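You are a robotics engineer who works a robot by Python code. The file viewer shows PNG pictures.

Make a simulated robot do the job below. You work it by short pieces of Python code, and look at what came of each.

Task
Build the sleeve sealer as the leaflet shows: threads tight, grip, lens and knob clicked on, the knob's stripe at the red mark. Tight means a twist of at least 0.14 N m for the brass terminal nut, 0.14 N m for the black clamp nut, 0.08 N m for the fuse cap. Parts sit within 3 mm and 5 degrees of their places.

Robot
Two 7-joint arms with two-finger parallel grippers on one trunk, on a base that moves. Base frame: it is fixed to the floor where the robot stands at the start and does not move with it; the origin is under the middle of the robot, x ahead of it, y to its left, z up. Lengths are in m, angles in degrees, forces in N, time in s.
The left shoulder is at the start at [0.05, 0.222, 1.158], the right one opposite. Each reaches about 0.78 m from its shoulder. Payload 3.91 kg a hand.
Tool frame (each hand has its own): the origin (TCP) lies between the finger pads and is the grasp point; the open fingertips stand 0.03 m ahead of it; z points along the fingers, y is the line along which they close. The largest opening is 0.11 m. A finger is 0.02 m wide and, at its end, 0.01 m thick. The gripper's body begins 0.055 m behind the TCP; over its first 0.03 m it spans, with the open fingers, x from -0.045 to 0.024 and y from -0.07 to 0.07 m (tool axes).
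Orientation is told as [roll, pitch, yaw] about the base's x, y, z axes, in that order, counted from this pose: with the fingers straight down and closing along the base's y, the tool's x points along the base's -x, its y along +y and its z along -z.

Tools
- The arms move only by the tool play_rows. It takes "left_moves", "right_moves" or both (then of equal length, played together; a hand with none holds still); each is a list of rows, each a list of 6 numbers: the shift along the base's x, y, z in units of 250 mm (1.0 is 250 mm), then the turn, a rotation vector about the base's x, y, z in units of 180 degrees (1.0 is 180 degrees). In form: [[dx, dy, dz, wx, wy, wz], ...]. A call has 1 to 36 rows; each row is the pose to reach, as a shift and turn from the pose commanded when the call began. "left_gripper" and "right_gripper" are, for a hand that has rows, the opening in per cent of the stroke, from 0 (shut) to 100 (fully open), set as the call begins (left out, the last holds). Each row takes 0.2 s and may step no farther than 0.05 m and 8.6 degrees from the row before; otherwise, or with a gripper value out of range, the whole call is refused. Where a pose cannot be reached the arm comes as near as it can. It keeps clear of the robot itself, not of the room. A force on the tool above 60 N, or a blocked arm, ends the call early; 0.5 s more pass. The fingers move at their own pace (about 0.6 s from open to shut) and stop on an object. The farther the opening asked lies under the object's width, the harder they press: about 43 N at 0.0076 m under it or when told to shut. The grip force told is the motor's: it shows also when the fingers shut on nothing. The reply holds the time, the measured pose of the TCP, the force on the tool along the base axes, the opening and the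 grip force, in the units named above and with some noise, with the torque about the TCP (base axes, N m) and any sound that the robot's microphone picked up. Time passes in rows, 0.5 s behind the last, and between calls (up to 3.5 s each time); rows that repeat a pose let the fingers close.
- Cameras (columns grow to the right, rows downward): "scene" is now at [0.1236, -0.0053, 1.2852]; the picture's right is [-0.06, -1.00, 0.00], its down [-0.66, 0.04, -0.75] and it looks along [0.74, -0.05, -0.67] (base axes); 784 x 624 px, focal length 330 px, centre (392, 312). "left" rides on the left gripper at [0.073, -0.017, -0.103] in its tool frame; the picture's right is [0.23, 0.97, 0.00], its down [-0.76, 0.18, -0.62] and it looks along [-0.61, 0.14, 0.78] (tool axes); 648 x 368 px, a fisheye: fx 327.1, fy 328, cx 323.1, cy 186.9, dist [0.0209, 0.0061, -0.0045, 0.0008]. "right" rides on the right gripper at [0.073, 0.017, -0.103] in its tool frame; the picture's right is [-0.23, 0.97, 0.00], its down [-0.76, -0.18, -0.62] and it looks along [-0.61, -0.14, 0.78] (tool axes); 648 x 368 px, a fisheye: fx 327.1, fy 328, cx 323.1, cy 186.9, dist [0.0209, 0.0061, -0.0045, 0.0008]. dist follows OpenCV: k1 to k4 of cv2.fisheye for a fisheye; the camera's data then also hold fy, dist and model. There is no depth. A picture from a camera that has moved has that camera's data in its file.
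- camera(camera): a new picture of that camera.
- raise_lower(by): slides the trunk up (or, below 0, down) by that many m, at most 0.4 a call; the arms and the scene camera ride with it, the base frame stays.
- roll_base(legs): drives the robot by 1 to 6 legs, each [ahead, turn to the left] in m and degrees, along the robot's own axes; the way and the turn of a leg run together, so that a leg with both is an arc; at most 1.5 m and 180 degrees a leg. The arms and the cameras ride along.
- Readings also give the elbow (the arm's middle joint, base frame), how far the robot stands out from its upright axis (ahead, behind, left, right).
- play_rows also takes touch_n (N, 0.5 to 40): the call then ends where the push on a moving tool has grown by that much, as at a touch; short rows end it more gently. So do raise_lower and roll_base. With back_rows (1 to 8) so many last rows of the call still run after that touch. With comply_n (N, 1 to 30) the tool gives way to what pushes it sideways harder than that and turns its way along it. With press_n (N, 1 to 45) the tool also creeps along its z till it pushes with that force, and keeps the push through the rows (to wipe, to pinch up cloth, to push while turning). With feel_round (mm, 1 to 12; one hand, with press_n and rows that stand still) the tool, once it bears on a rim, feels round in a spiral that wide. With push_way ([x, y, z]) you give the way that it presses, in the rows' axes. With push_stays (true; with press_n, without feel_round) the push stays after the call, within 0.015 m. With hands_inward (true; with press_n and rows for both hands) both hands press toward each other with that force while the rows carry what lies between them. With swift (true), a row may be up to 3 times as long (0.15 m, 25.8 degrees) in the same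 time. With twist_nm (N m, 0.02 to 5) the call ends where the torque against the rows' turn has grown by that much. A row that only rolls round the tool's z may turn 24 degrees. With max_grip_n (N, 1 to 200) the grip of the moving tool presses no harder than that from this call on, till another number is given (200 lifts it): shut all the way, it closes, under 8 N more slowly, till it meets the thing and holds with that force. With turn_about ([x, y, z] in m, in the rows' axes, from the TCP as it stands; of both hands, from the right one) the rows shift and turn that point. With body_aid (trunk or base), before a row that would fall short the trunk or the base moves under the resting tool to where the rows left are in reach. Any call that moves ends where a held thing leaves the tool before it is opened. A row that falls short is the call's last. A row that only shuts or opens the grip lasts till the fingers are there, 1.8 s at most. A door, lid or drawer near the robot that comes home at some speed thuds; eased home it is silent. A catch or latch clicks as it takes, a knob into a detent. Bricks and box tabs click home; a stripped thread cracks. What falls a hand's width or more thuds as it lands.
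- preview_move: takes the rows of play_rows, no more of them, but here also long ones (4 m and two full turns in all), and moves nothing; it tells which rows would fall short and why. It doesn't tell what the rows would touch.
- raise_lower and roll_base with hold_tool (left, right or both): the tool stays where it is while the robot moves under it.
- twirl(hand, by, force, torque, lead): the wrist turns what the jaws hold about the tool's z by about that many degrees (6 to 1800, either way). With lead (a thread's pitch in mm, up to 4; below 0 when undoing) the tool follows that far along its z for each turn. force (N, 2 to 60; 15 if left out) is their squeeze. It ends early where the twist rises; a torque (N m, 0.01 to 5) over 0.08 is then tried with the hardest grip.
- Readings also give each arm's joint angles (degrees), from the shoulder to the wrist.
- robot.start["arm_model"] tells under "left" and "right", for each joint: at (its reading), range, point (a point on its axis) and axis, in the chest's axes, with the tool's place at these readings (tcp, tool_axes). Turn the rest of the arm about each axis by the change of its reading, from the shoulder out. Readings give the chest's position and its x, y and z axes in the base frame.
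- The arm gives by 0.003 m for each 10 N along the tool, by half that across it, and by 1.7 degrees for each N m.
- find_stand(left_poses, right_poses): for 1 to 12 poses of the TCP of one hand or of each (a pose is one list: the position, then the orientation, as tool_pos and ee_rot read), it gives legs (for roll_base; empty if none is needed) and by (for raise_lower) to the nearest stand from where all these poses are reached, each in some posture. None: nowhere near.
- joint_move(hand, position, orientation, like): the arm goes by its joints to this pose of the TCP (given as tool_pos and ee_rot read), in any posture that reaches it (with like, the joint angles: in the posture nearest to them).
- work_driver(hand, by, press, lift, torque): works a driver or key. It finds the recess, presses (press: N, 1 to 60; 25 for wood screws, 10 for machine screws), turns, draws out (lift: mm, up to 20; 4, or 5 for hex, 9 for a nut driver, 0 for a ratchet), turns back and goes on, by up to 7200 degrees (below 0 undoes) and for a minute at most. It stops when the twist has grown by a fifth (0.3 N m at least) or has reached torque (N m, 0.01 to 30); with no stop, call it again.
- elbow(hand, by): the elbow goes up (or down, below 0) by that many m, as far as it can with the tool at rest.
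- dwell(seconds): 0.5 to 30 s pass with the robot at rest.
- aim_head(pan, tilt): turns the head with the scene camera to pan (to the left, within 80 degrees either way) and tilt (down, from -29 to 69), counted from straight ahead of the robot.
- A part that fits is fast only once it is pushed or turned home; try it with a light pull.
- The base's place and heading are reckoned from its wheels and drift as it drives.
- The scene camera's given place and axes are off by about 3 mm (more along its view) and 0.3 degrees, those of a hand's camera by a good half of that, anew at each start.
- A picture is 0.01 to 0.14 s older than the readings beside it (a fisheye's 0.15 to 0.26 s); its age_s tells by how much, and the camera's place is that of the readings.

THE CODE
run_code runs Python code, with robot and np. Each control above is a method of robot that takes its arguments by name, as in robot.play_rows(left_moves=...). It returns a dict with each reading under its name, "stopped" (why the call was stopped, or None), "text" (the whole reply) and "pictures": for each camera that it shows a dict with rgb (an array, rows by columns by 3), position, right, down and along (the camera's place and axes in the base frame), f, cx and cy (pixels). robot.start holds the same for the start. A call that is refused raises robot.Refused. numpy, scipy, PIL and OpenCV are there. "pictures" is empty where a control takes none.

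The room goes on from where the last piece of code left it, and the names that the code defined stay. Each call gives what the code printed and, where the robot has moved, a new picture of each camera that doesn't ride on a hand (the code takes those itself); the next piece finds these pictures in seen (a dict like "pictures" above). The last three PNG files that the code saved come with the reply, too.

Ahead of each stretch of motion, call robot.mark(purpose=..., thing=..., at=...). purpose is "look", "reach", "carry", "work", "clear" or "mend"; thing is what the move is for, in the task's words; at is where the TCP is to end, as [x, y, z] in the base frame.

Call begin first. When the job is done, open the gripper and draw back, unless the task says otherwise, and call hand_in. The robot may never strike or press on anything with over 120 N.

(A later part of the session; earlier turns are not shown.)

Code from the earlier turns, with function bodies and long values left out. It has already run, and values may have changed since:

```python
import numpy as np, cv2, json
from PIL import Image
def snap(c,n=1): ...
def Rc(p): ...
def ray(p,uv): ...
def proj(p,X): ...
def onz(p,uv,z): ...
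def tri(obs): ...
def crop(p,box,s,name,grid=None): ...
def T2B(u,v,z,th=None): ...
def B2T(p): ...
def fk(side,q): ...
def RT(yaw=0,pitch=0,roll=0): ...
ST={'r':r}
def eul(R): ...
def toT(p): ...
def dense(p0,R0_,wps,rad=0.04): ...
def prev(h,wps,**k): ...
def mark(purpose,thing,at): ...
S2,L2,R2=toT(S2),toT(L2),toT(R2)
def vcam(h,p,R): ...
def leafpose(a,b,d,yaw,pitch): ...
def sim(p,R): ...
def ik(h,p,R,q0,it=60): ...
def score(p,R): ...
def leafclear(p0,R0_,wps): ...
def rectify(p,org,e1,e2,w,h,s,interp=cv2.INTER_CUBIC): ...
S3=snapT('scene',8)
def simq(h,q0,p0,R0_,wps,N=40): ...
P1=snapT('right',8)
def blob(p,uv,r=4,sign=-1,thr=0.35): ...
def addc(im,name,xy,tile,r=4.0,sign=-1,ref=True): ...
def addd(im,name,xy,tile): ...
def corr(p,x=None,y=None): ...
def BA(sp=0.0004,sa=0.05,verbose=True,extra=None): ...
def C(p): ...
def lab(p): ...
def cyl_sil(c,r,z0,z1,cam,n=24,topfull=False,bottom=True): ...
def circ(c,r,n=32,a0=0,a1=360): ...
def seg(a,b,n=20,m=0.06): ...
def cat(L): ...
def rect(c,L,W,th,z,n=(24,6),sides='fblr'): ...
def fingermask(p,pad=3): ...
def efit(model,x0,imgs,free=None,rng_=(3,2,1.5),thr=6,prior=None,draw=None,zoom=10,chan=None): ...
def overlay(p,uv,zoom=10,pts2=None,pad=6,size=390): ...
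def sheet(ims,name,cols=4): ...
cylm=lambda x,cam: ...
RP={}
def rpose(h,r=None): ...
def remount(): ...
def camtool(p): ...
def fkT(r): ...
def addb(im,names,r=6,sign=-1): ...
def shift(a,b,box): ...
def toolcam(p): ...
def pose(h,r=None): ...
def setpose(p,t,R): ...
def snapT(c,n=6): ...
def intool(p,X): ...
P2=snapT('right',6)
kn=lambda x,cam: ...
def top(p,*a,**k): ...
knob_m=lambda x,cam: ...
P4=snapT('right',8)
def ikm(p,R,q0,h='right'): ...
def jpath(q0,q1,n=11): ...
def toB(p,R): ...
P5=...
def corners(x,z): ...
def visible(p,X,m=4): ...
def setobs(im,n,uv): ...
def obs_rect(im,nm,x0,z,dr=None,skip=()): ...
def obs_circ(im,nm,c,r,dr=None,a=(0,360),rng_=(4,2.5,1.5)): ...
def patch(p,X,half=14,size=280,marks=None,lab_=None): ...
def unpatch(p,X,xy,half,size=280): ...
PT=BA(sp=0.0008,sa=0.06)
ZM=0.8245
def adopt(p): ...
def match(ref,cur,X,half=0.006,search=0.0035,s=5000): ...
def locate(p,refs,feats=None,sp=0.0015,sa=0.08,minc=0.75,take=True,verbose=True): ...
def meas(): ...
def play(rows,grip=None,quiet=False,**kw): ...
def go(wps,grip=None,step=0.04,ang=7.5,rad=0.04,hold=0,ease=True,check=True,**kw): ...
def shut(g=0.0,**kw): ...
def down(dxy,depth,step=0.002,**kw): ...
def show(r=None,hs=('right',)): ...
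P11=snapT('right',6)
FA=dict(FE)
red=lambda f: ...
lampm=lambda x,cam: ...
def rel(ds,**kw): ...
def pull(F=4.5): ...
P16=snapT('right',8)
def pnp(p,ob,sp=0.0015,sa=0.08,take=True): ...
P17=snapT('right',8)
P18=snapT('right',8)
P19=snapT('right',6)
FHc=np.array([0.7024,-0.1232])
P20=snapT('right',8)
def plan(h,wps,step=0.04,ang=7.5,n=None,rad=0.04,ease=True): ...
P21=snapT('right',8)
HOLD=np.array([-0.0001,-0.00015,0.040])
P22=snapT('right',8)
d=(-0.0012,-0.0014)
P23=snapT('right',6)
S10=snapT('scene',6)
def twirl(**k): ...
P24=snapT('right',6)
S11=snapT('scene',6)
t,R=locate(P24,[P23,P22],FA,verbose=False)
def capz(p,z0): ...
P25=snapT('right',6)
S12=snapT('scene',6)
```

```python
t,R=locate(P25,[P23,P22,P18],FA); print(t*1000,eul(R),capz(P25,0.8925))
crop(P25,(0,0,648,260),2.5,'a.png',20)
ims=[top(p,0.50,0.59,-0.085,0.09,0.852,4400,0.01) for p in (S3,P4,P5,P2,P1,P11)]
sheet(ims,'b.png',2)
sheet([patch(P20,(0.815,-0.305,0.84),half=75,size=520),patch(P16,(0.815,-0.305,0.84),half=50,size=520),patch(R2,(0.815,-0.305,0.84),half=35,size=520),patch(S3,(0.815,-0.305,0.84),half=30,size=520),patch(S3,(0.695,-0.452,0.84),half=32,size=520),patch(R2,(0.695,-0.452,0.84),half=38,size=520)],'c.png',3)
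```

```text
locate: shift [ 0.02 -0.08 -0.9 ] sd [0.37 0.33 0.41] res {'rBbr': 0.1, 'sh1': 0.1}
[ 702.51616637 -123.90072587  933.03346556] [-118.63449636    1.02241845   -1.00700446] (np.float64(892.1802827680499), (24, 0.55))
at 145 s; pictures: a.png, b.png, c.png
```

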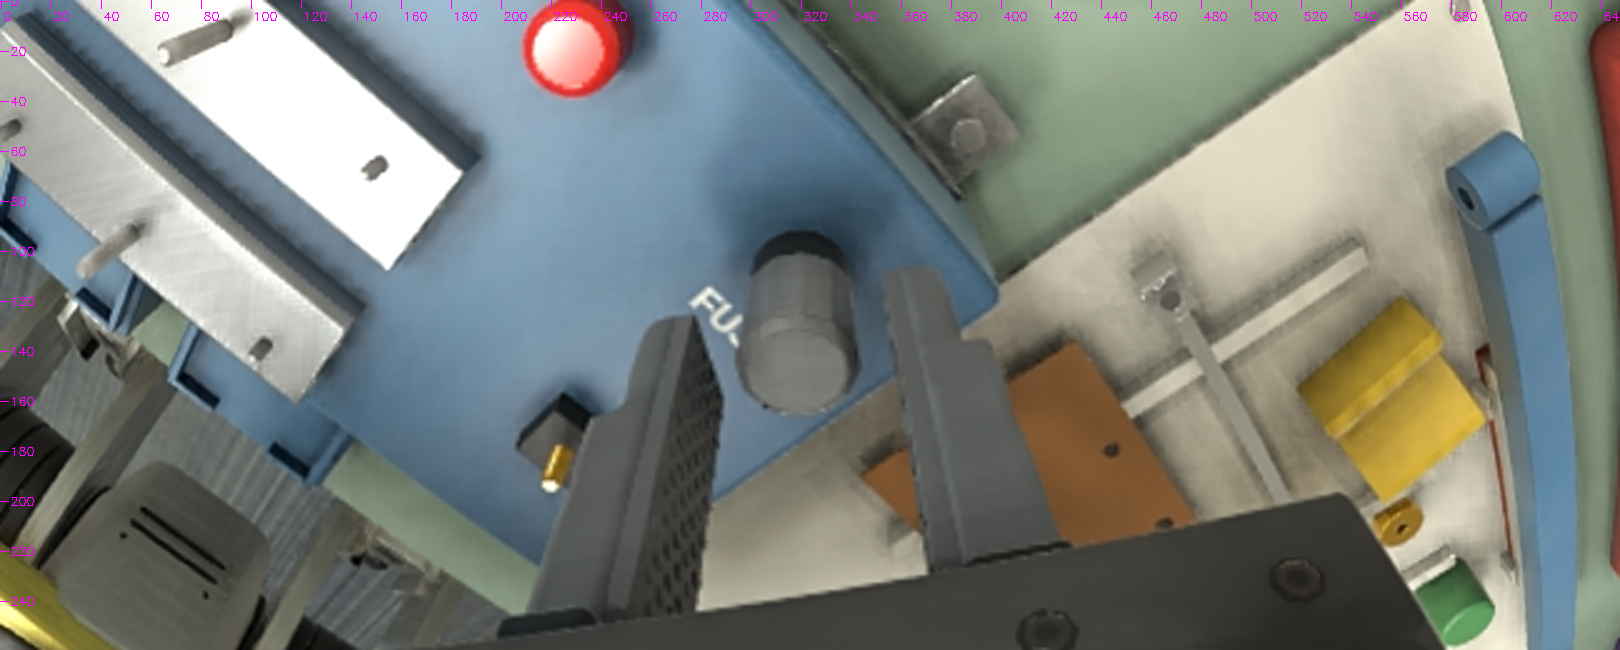

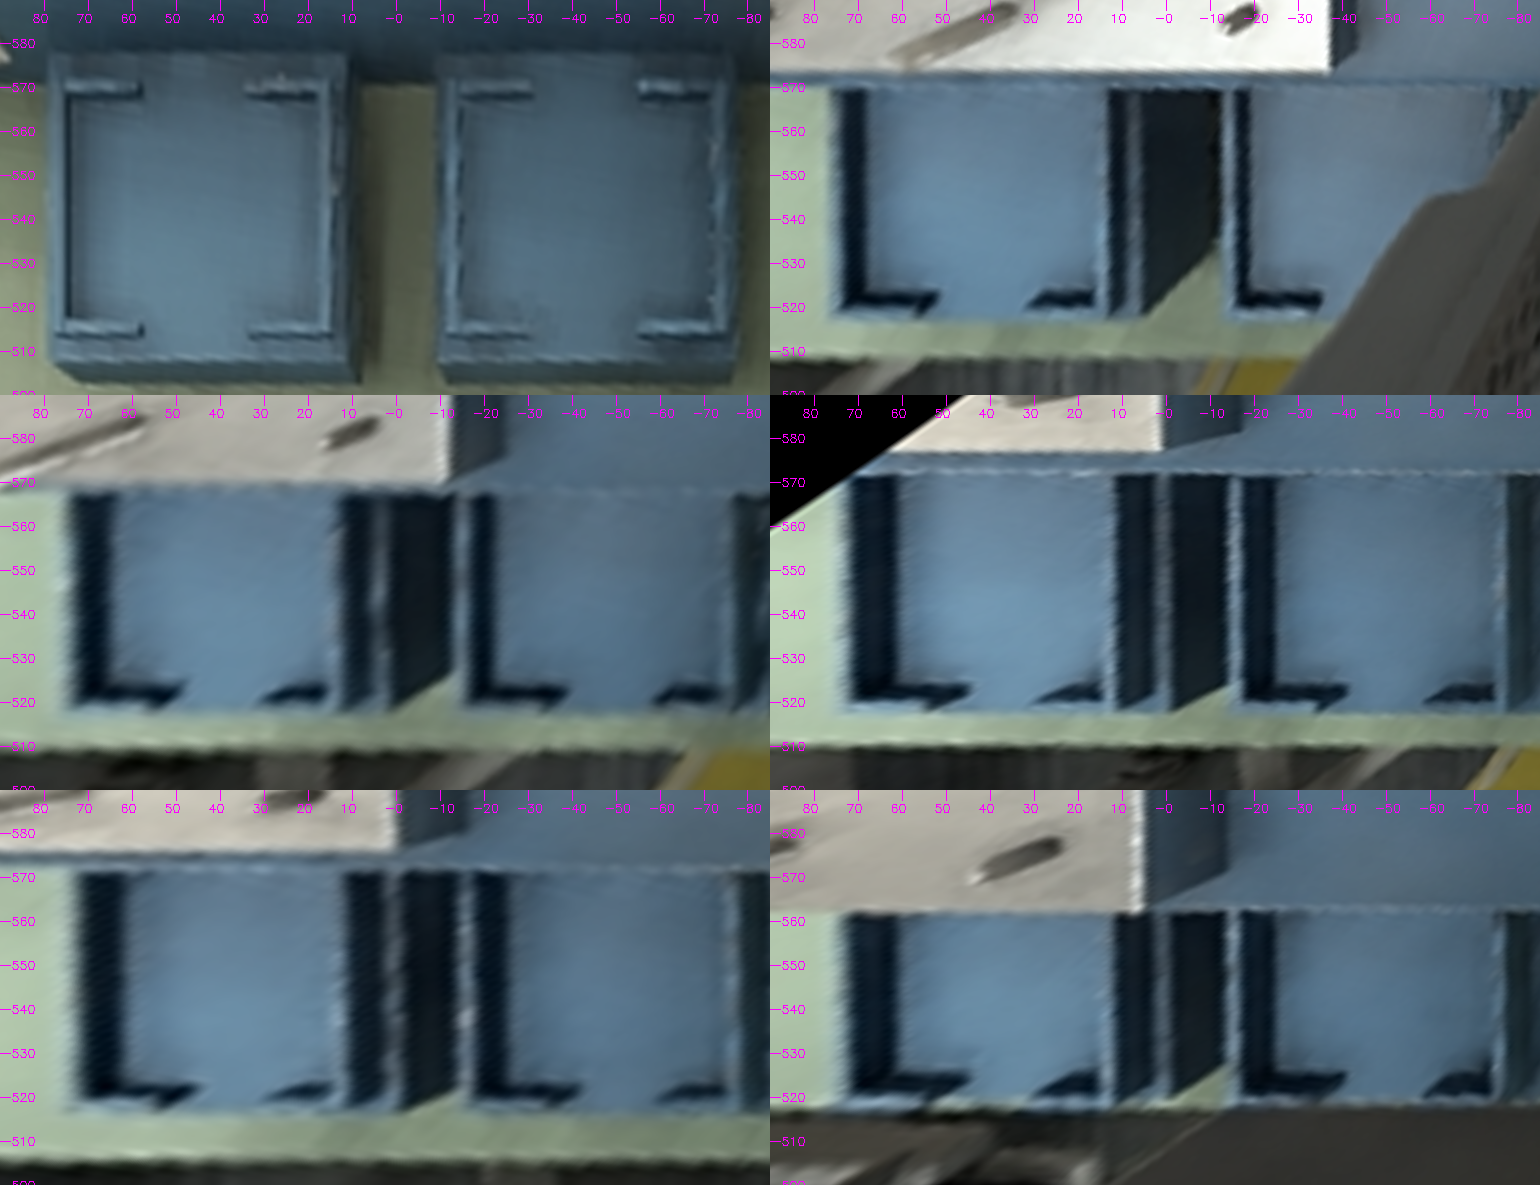

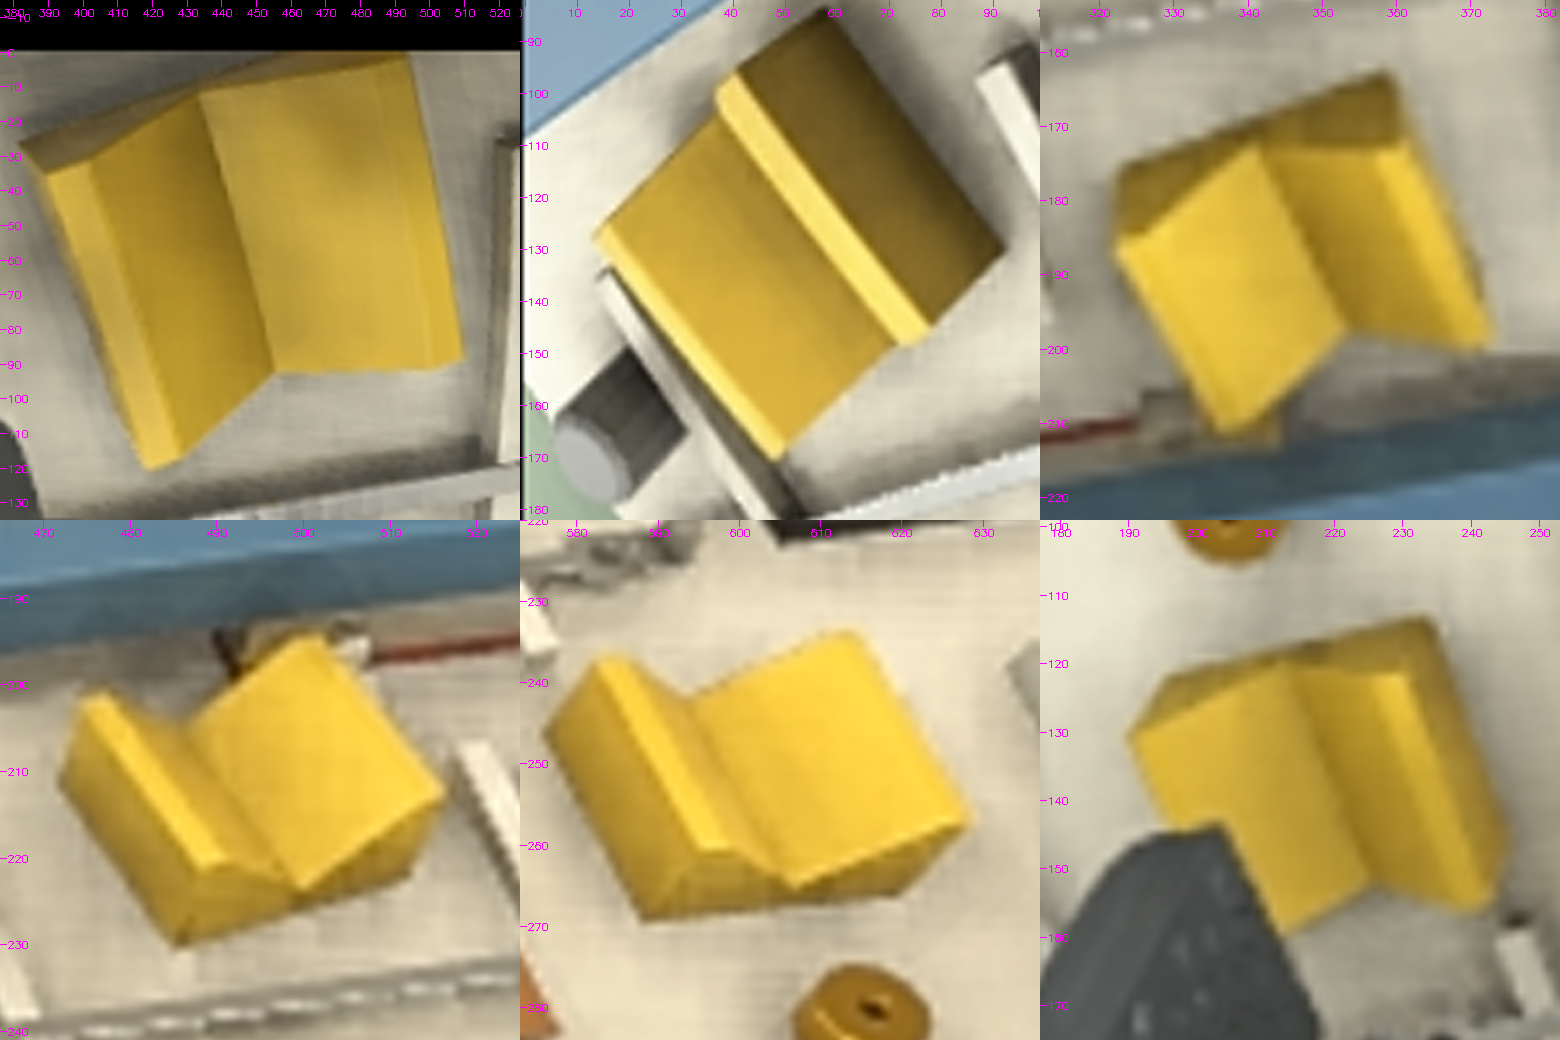

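```python
def prism_edges(poly,W,c,th,z0,cam,n=10,allvis=False):
    "poly: ccw (v,z) seen along +u ... returns silhouette edges"
    t=np.radians(th); eu=np.array([np.cos(t),np.sin(t),0]); ev=np.array([-np.sin(t),np.cos(t),0]); ez=np.array([0,0,1.]); o=np.array([c[0],c[1],z0])
    P=lambda i,s: o+s*eu*W/2+ev*poly[i%len(poly)][0]+ez*poly[i%len(poly)][1]
    def facing(i):
        a=np.array(poly[i%len(poly)]);b=np.array(poly[(i+1)%len(poly)]); d=b-a; nrm=ev*d[1]-ez*d[0]; return nrm@(cam-P(i,0))>0
    out=[]
    for i in range(len(poly)):
        out.append((('L',i),facing(i-1)!=facing(i),seg(P(i,-1),P(i,1),n)))
        for s in (-1,1): out.append((('E',i,s),facing(i)!=(s*eu@(cam-P(i,s))>0),seg(P(i,s),P(i+1,s),n if i==0 else 5,0.15)))
    return out
def vpoly(L,H,h0,f): return [(-L/2,0),(L/2,0),(L/2,H),(L/2-f,H),(0,h0),(-L/2+f,H),(-L/2,H)]
def vmodel(xref,z0=None):
    def m(x,cam):
        z=ZM if z0 is None else z0
        ref=prism_edges(vpoly(xref[3],xref[5],xref[6],xref[7]),xref[4],xref[:2],xref[2],z,cam); cur=prism_edges(vpoly(x[3],x[5],x[6],x[7]),x[4],x[:2],x[2],z,cam)
        return cat([c[2] for r_,c in zip(ref,cur) if r_[1]])
    return m
yel=lambda f: f[...,0]-f[...,2]
for nm,uvs in (('V1',[(485.3,230),(512.3,222.3),(471.5,211)]),('V2',[(588.5,269.3),(619.5,266),(576.2,246.5)])):
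    a,b,c=[onz(C(S3),uv,ZM) for uv in uvs]; print(nm,((b+c)/2*1000).round(1),np.linalg.norm(a-b),np.linalg.norm(a-c),np.degrees(np.arctan2(*(c-a)[[1,0]])))
    RP[nm]=np.array([*((b+c)/2)[:2],np.degrees(np.arctan2(*(c-a)[[1,0]])),0.055,0.050,0.026,0.006,0.005])
dr=[]
x=RP['V1']
for k in range(2): x,info=efit(vmodel(x.copy()),x,[P20,P16,P17,P25,R2,S3],rng_=(4,2.5,1.5),chan=yel,draw=dr if k else None,thr=8)
RP['V1']=x; print(x,info)
x=np.r_[RP['V2'][:3],x[3:]]
for k in range(2): x,info=efit(vmodel(x.copy()),x,[P20,R2,S3],free=[0,1,2],rng_=(4,2.5,1.5),chan=yel,draw=dr if k else None,thr=8)
RP['V2']=x; print(x,info); sheet(dr,'a.png',5)
```

```text
V1 [ 818.5 -305.   824.5] 0.054353281147030134 0.050741442750166975 11.736074761378337
V2 [ 699.5 -450.2  824.5] 0.053372463608246754 0.04907880414396232 -2.242843924884006
[ 0.81655292 -0.30504567 10.84170369  0.05496844  0.04979927  0.0234167   0.00382183  0.00520946] (344, 0.29)
[ 0.69967237 -0.45035877 -2.32979727  0.05496844  0.04979927  0.0234167   0.00382183  0.00520946] (174, 0.24)
at 145 s; pictures: a.png
```

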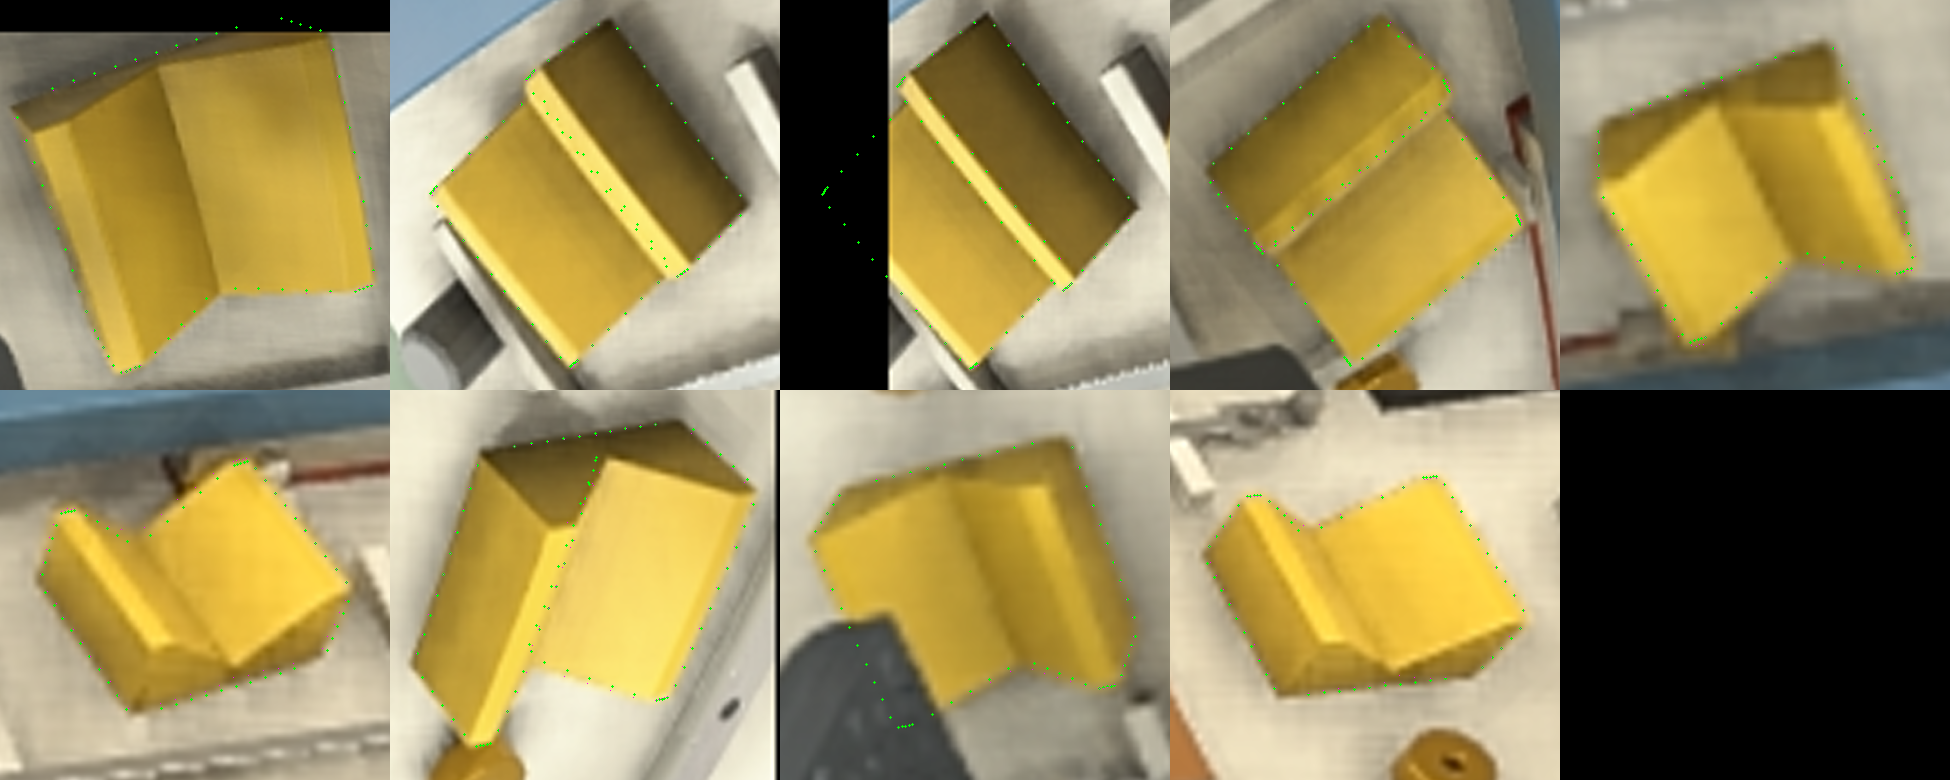

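```python
V=RP['V1']; p0=pose('right')[0]
mark('reach','V block',(V[0],V[1],0.865))
Rv=RT(-180+V[2])
go([((p0[0],p0[1],0.968),None),((V[0],V[1],0.955),Rv),((V[0],V[1],0.895),Rv)],rad=0.03,grip=0.072)
P26=snapT('right',6); r_=locate(P26,[P20,P16,P21],FA); t,R=pose('right'); print(t*1000)
dr=[]; x,info=efit(vmodel(V),V,[P26],free=[0,1,2],rng_=(6,3,1.5),chan=yel,draw=dr,thr=8); print(x[:3],info); V=x
sheet(dr,'b.png'); crop(P26,(0,0,648,260),2.5,'a.png',20)
```

```text
t 147.2 T [ 816.5 -305.5  895.9] ypr [-169.2    0.1   -0.2] rd [ 0.1 -0.2  1.3] F [ 0.2  0.6 -0.3] M [0.002 0.01  0.   ] open 0.0724 grip 0.1 q [72, 43, -74, 78, -103, 90, 22]
locate: too few []
[ 816.50764168 -305.47317962  895.92979052]
[ 0.81744203 -0.30430997 11.01624958] (56, 0.26)
at 147 s; pictures: scene, b.png, a.png
```

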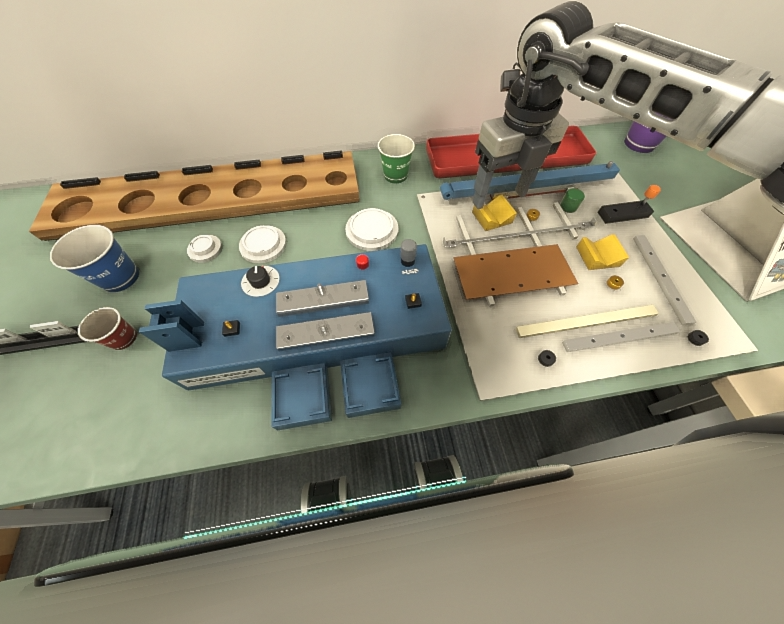

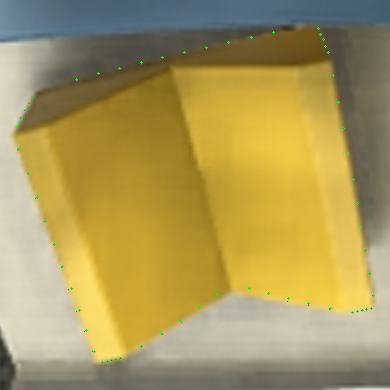

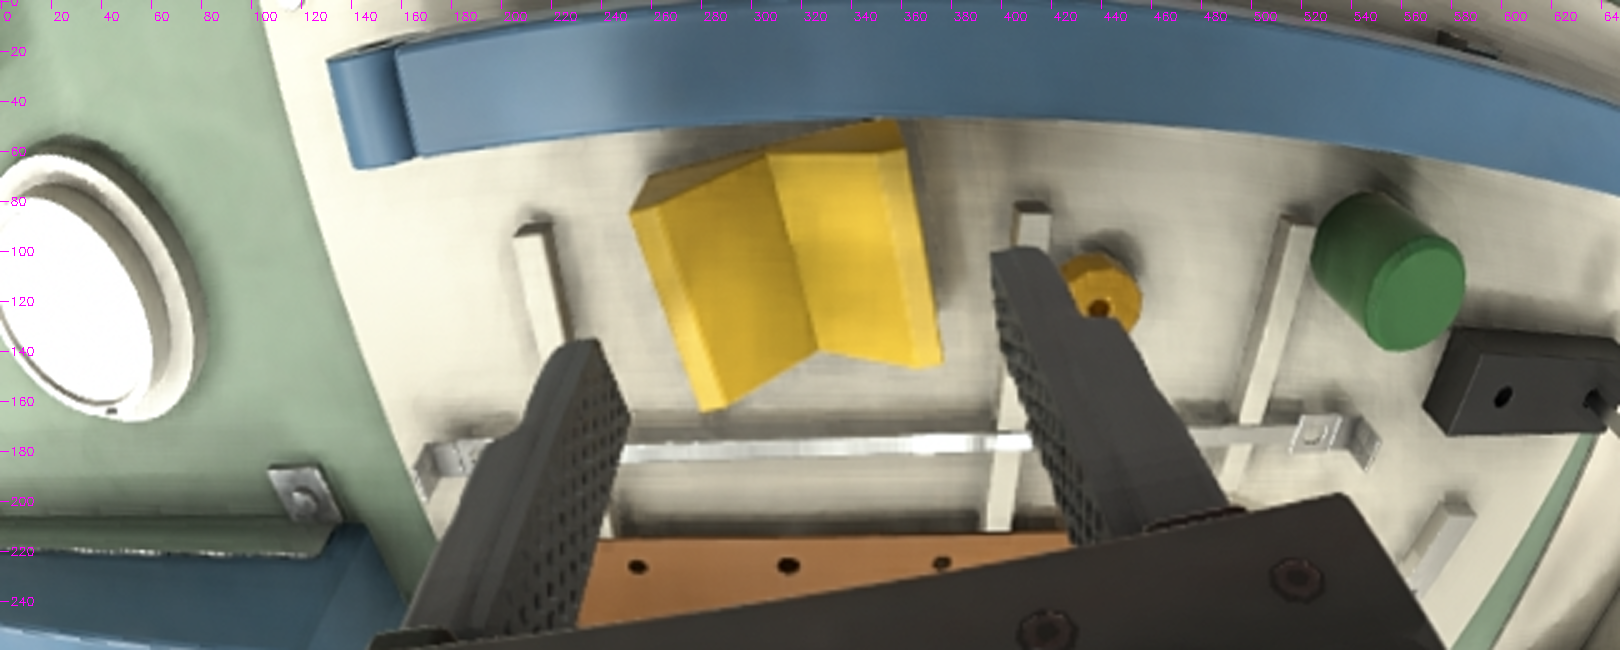

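```python
ob=[(PT[k],blob(P26,uv,6.5)) for k,uv in dict(sh1=(255,226.5),sh2=(315,226),sh3=(376.5,225)).items()]+[(np.array([0.7811,-0.5169,0.8407]),blob(P26,(601,158.5),6))]
t,R=pnp(P26,ob); print(t*1000)
x,info=efit(vmodel(V),V,[P26],free=[0,1,2],rng_=(3,1.5),chan=yel,thr=8); V=x; print(V[:3])
go([((V[0],V[1]-0.0003,0.865),RT(-180+V[2]))],step=0.02); shut()
P27=snapT('right',6); t,R=pose('right')
def vheld(p,V):
    dr=[]
    m=lambda x,cam: vmodel(V,x[8])(x,cam)
    x,info=efit(m,np.r_[V[:8],ZM],[p],free=[0,1,2,8],rng_=(5,3,1.5),chan=yel,draw=dr,thr=8,prior=[1,1,10,1,1,1,1,1,0.001]); sheet(dr,'b.png')
    H=intool(p,[x[0],x[1],x[8]]); dy=x[2]-eul(p['tool'][1])[0]; print('in hand',H*1000,'yaw offset',dy,info); return H,dy
HOLD,DY=vheld(P27,V)
```

```text
pnp shift [-0.18 -0.94  1.04] res [0.2 0.3 2.3 0.2]
[ 816.34098852 -306.44675219  896.96271576]
[ 0.816638   -0.30478751 10.77203874]
t 148.3 T [ 816.5 -305.2  864.7] ypr [-169.2    0.1   -0.2] rd [-0.8 -1.  -0.4] F [0.  0.  0.1] M [ 0.002  0.01  -0.02 ] open 0.0724 grip 0.0 q [69, 42, -75, 76, -105, 86, 22]
t 149.3 T [ 816.4 -305.3  864.6] ypr [-169.1    0.1   -0.2] rd [-0.8 -1.  -0.4] Fm [0.1 0.  0. ] M [ 0.017 -0.014 -0.01 ] open 0.0549 grip 43.0 q [69, 42, -75, 76, -105, 86, 22]
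in hand [ 1.65991837  0.44825684 36.58786966] yaw offset 180.2924428838042 (39, 0.22)
at 149 s; pictures: scene, b.png
```

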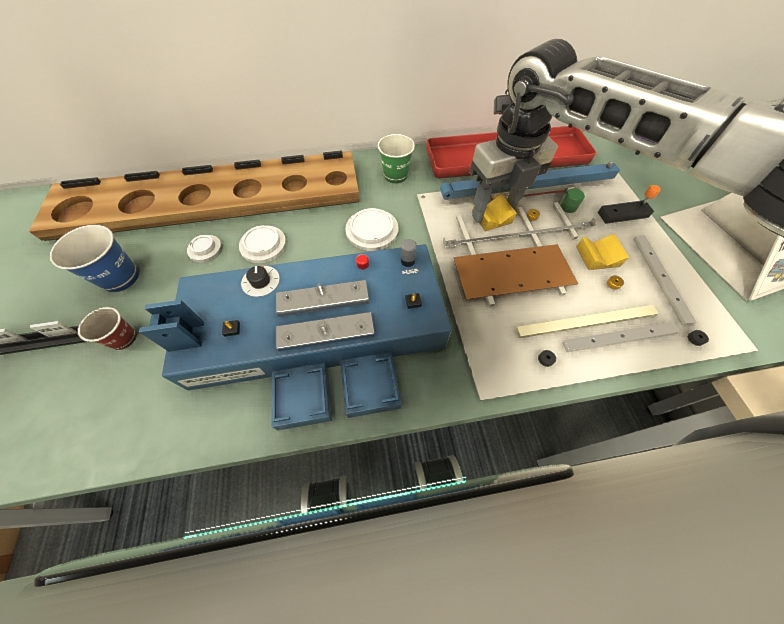

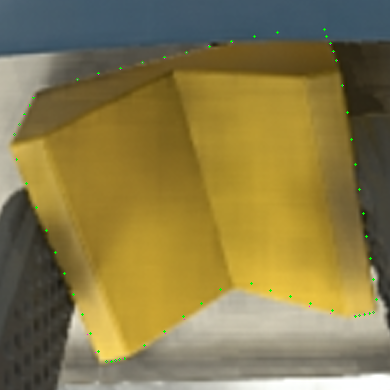

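```python
HOLD=np.array([0.0001,-0.00026,0.040])
PK={'L':np.array([0.5439,0.0466]),'R':np.array([0.5439,-0.0434])}
Rk=RT(-180); aim=np.r_[PK['L'],0.858]-Rk@HOLD
mark('carry','V block',aim-[0,0,0.015])
p0=pose('right')[0]
go([((p0[0],p0[1],0.978),None),((aim[0]-0.002,aim[1],0.978),Rk),(aim,Rk)],rad=0.04)
P28=snapT('right',8); r_=locate(P28,[P4,P11,P5,P2],FA); t,R=pose('right'); print('block bottom',(t+R@HOLD)*1000)
S13=snapT('scene',8)
crop(P28,(0,0,648,260),2.5,'a.png',20); crop(S13,(240,320,420,450),6,'b.png',10)
```

```text
t 153.2 T [542.2  47.3 897.1] ypr [180.   0.   0.] rd [-0.4  0.5  0.6] F [ 0.2 -0.1 -0.9] M [-0.02   0.004 -0.01 ] open 0.0549 grip 43.4 q [76, -2, -94, 110, -105, 91, 112]
locate: shift [2.01 0.22 1.6 ] sd [0.6  0.28 0.27] res {'deckfl': 0.1, 'matfl': 0.2}
block bottom [544.3263866   47.81566683 858.69361816]
at 153 s; pictures: scene, a.png, b.png
```

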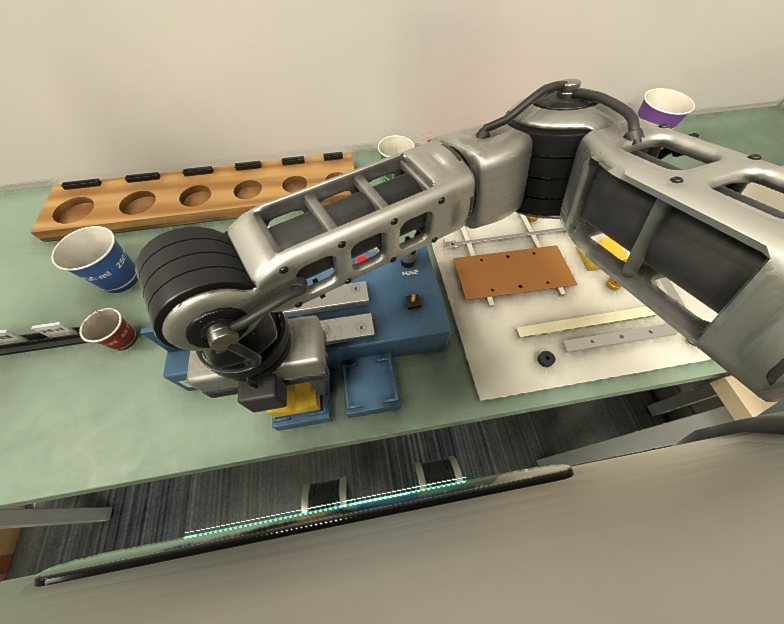

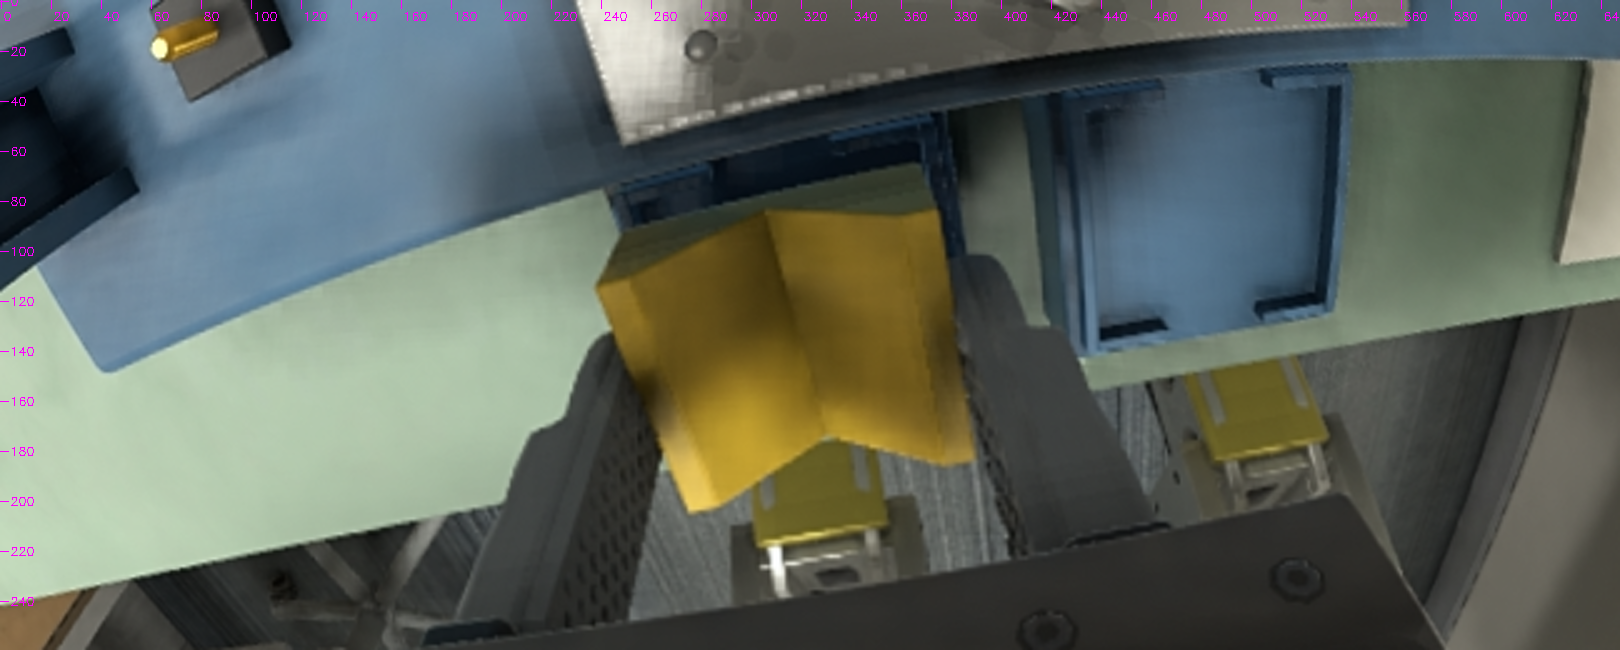

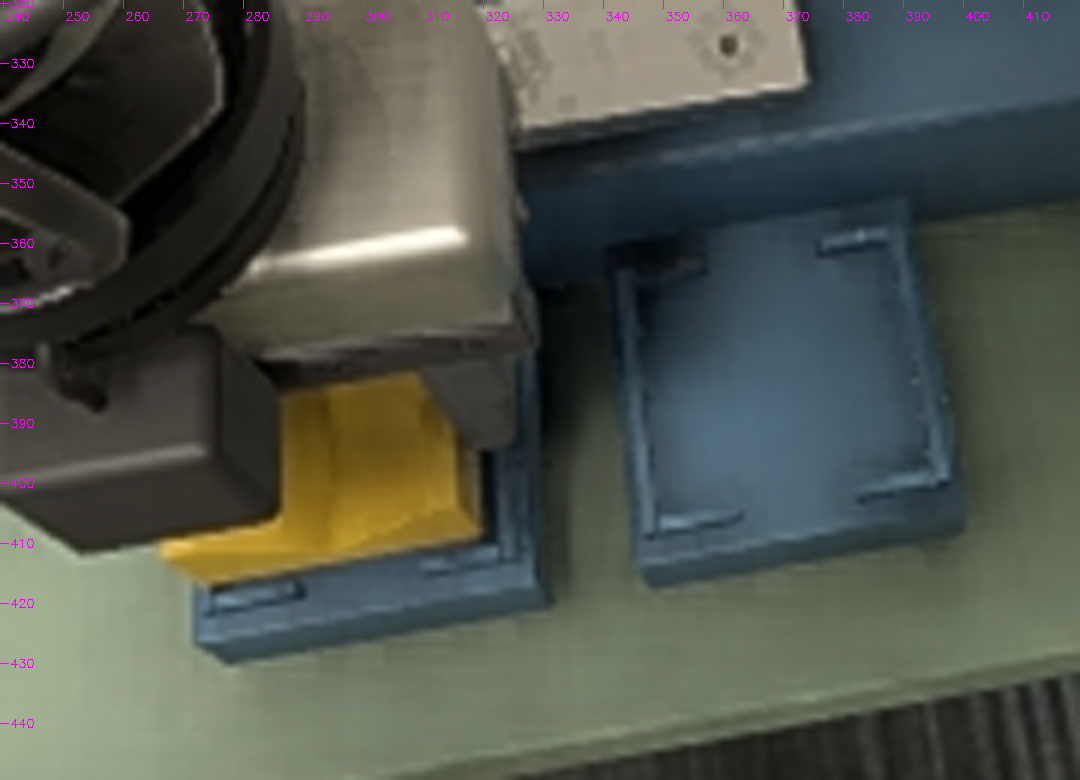

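```python
zb=(t+R@HOLD)[2]
def topm(p,u0,u1,v0,v1,z,s,lines_u=(),lines_v=(),gain=1.0):
    im=top(p,u0,u1,v0,v1,z,s,0.005 if s>7000 else 0.01); im=np.clip(255*(im/255.)**(1/gain),0,255).astype(np.uint8)
    for u in lines_u:
        y=int((u1-u)*s)
        for x in range(0,im.shape[1],12): cv2.line(im,(x,y),(x+2,y),(0,255,0),1)
    for v in lines_v:
        x=int((v1-v)*s)
        for y in range(0,im.shape[0],12): cv2.line(im,(x,y),(x,y+2),(0,255,0),1)
    return im
lu=[0.5439-0.026,0.5439+0.026]; lv=[c+s*0.029 for c in(0.0466,-0.0434) for s in(-1,1)]
bb=t+R@HOLD
ims=[topm(P28,0.51,0.58,-0.085,0.085,0.8482,9000,lu,lv,1.6),topm(P28,0.55,0.58,-0.085,0.085,zb,9000,[bb[0]+0.025],[bb[1]-0.028,bb[1]+0.028],1.6),topm(S13,0.51,0.58,-0.085,0.085,0.8482,9000,lu,lv,1.6),topm(S13,0.51,0.535,-0.085,0.085,zb,9000,[bb[0]-0.025],[bb[1]-0.028,bb[1]+0.028],1.6)]
Image.fromarray(np.vstack(ims)).save('a.png')
```

```text
at 153 s; pictures: a.png
```

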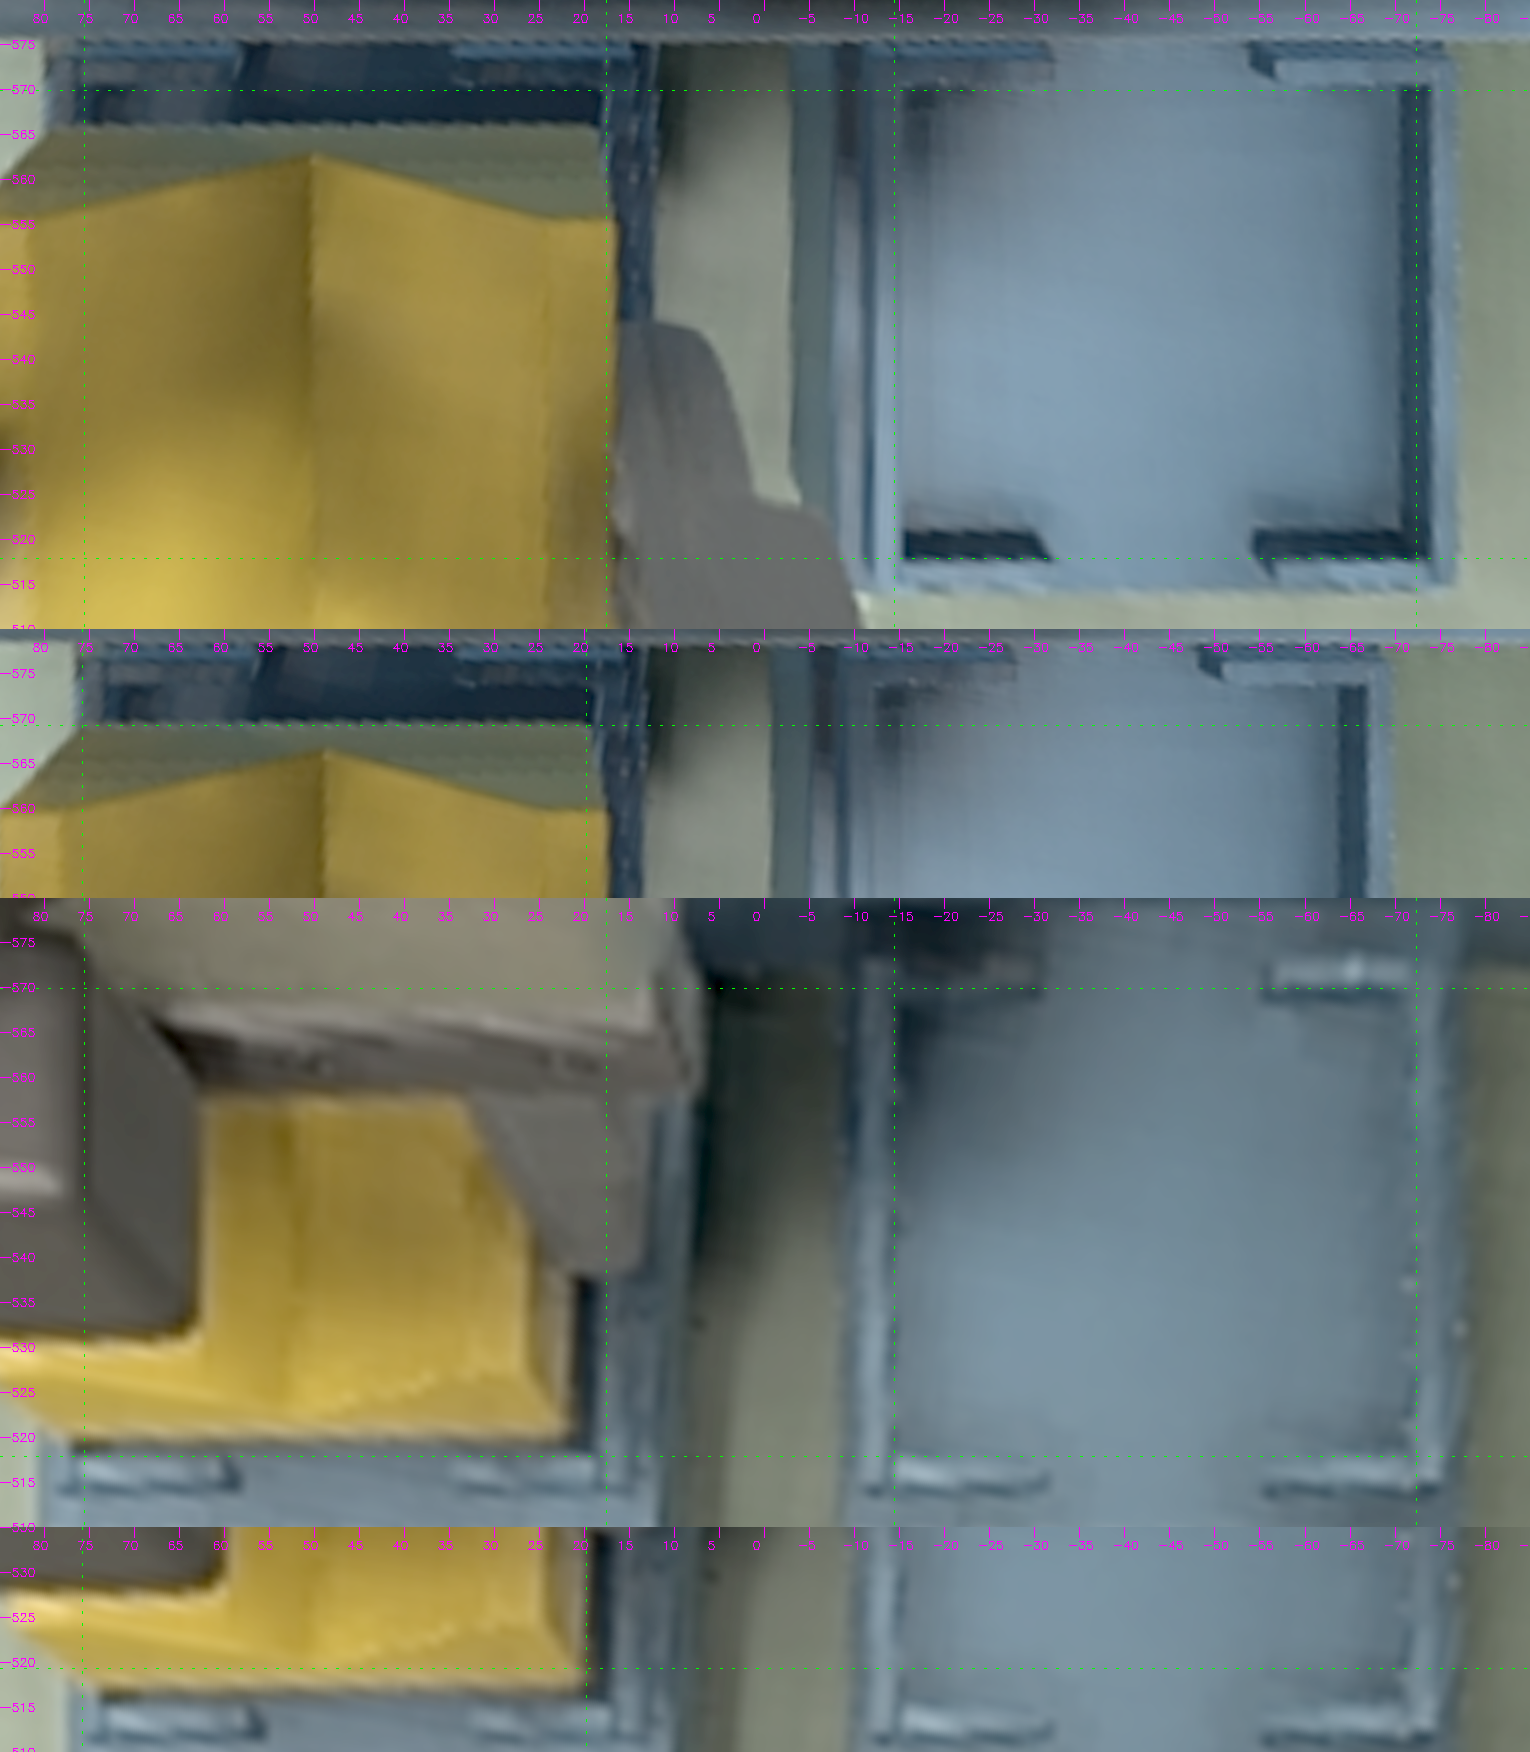

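```python
d=(0.0,-0.0013)
r=rel([(d[0],d[1],-0.003),(d[0],d[1],-0.006)]+[(d[0],d[1],-z) for z in np.arange(0.0085,0.0215,0.0025)],touch_n=4)
P29=snapT('right',6); r_=locate(P29,[P28,P4,P11],FA); t,R=pose('right'); print('block bottom',(t+R@HOLD)*1000)
S14=snapT('scene',6)
Image.fromarray(np.vstack([topm(P29,0.51,0.58,-0.085,0.085,0.8485,8000,lu,lv,1.6),topm(S14,0.50,0.56,-0.085,0.085,0.8485,8000,lu,lv,1.6)])).save('a.png')
```

```text
t 155.1 T [543.8  46.  883. ] ypr [-179.9    0.1    0.1] rd [0.1 0.1 0.6] F [-0.1 -0.2  0.9] M [0.041 0.001 0.01 ] open 0.0549 grip 43.0 q [74, -1, -96, 109, -106, 90, 111]
STOPPED: stopped in row 7 (right hand): the force on the tool changed by as much as was asked; the commanded pose now lies on the row's line, as far along as the tool got
  > stopped in row 7 (right hand): the force on the tool changed by as much as was asked; the commanded pose now lies on the row's line, as far along as the tool got
locate: shift [1.01 0.18 0.58] sd [0.19 0.21 0.22] res {'deckfl': 0.1, 'matfl': 0.3, 'rFfl': 0.1}
block bottom [544.91862981  46.46292612 843.60200591]
at 155 s; pictures: scene, a.png
```

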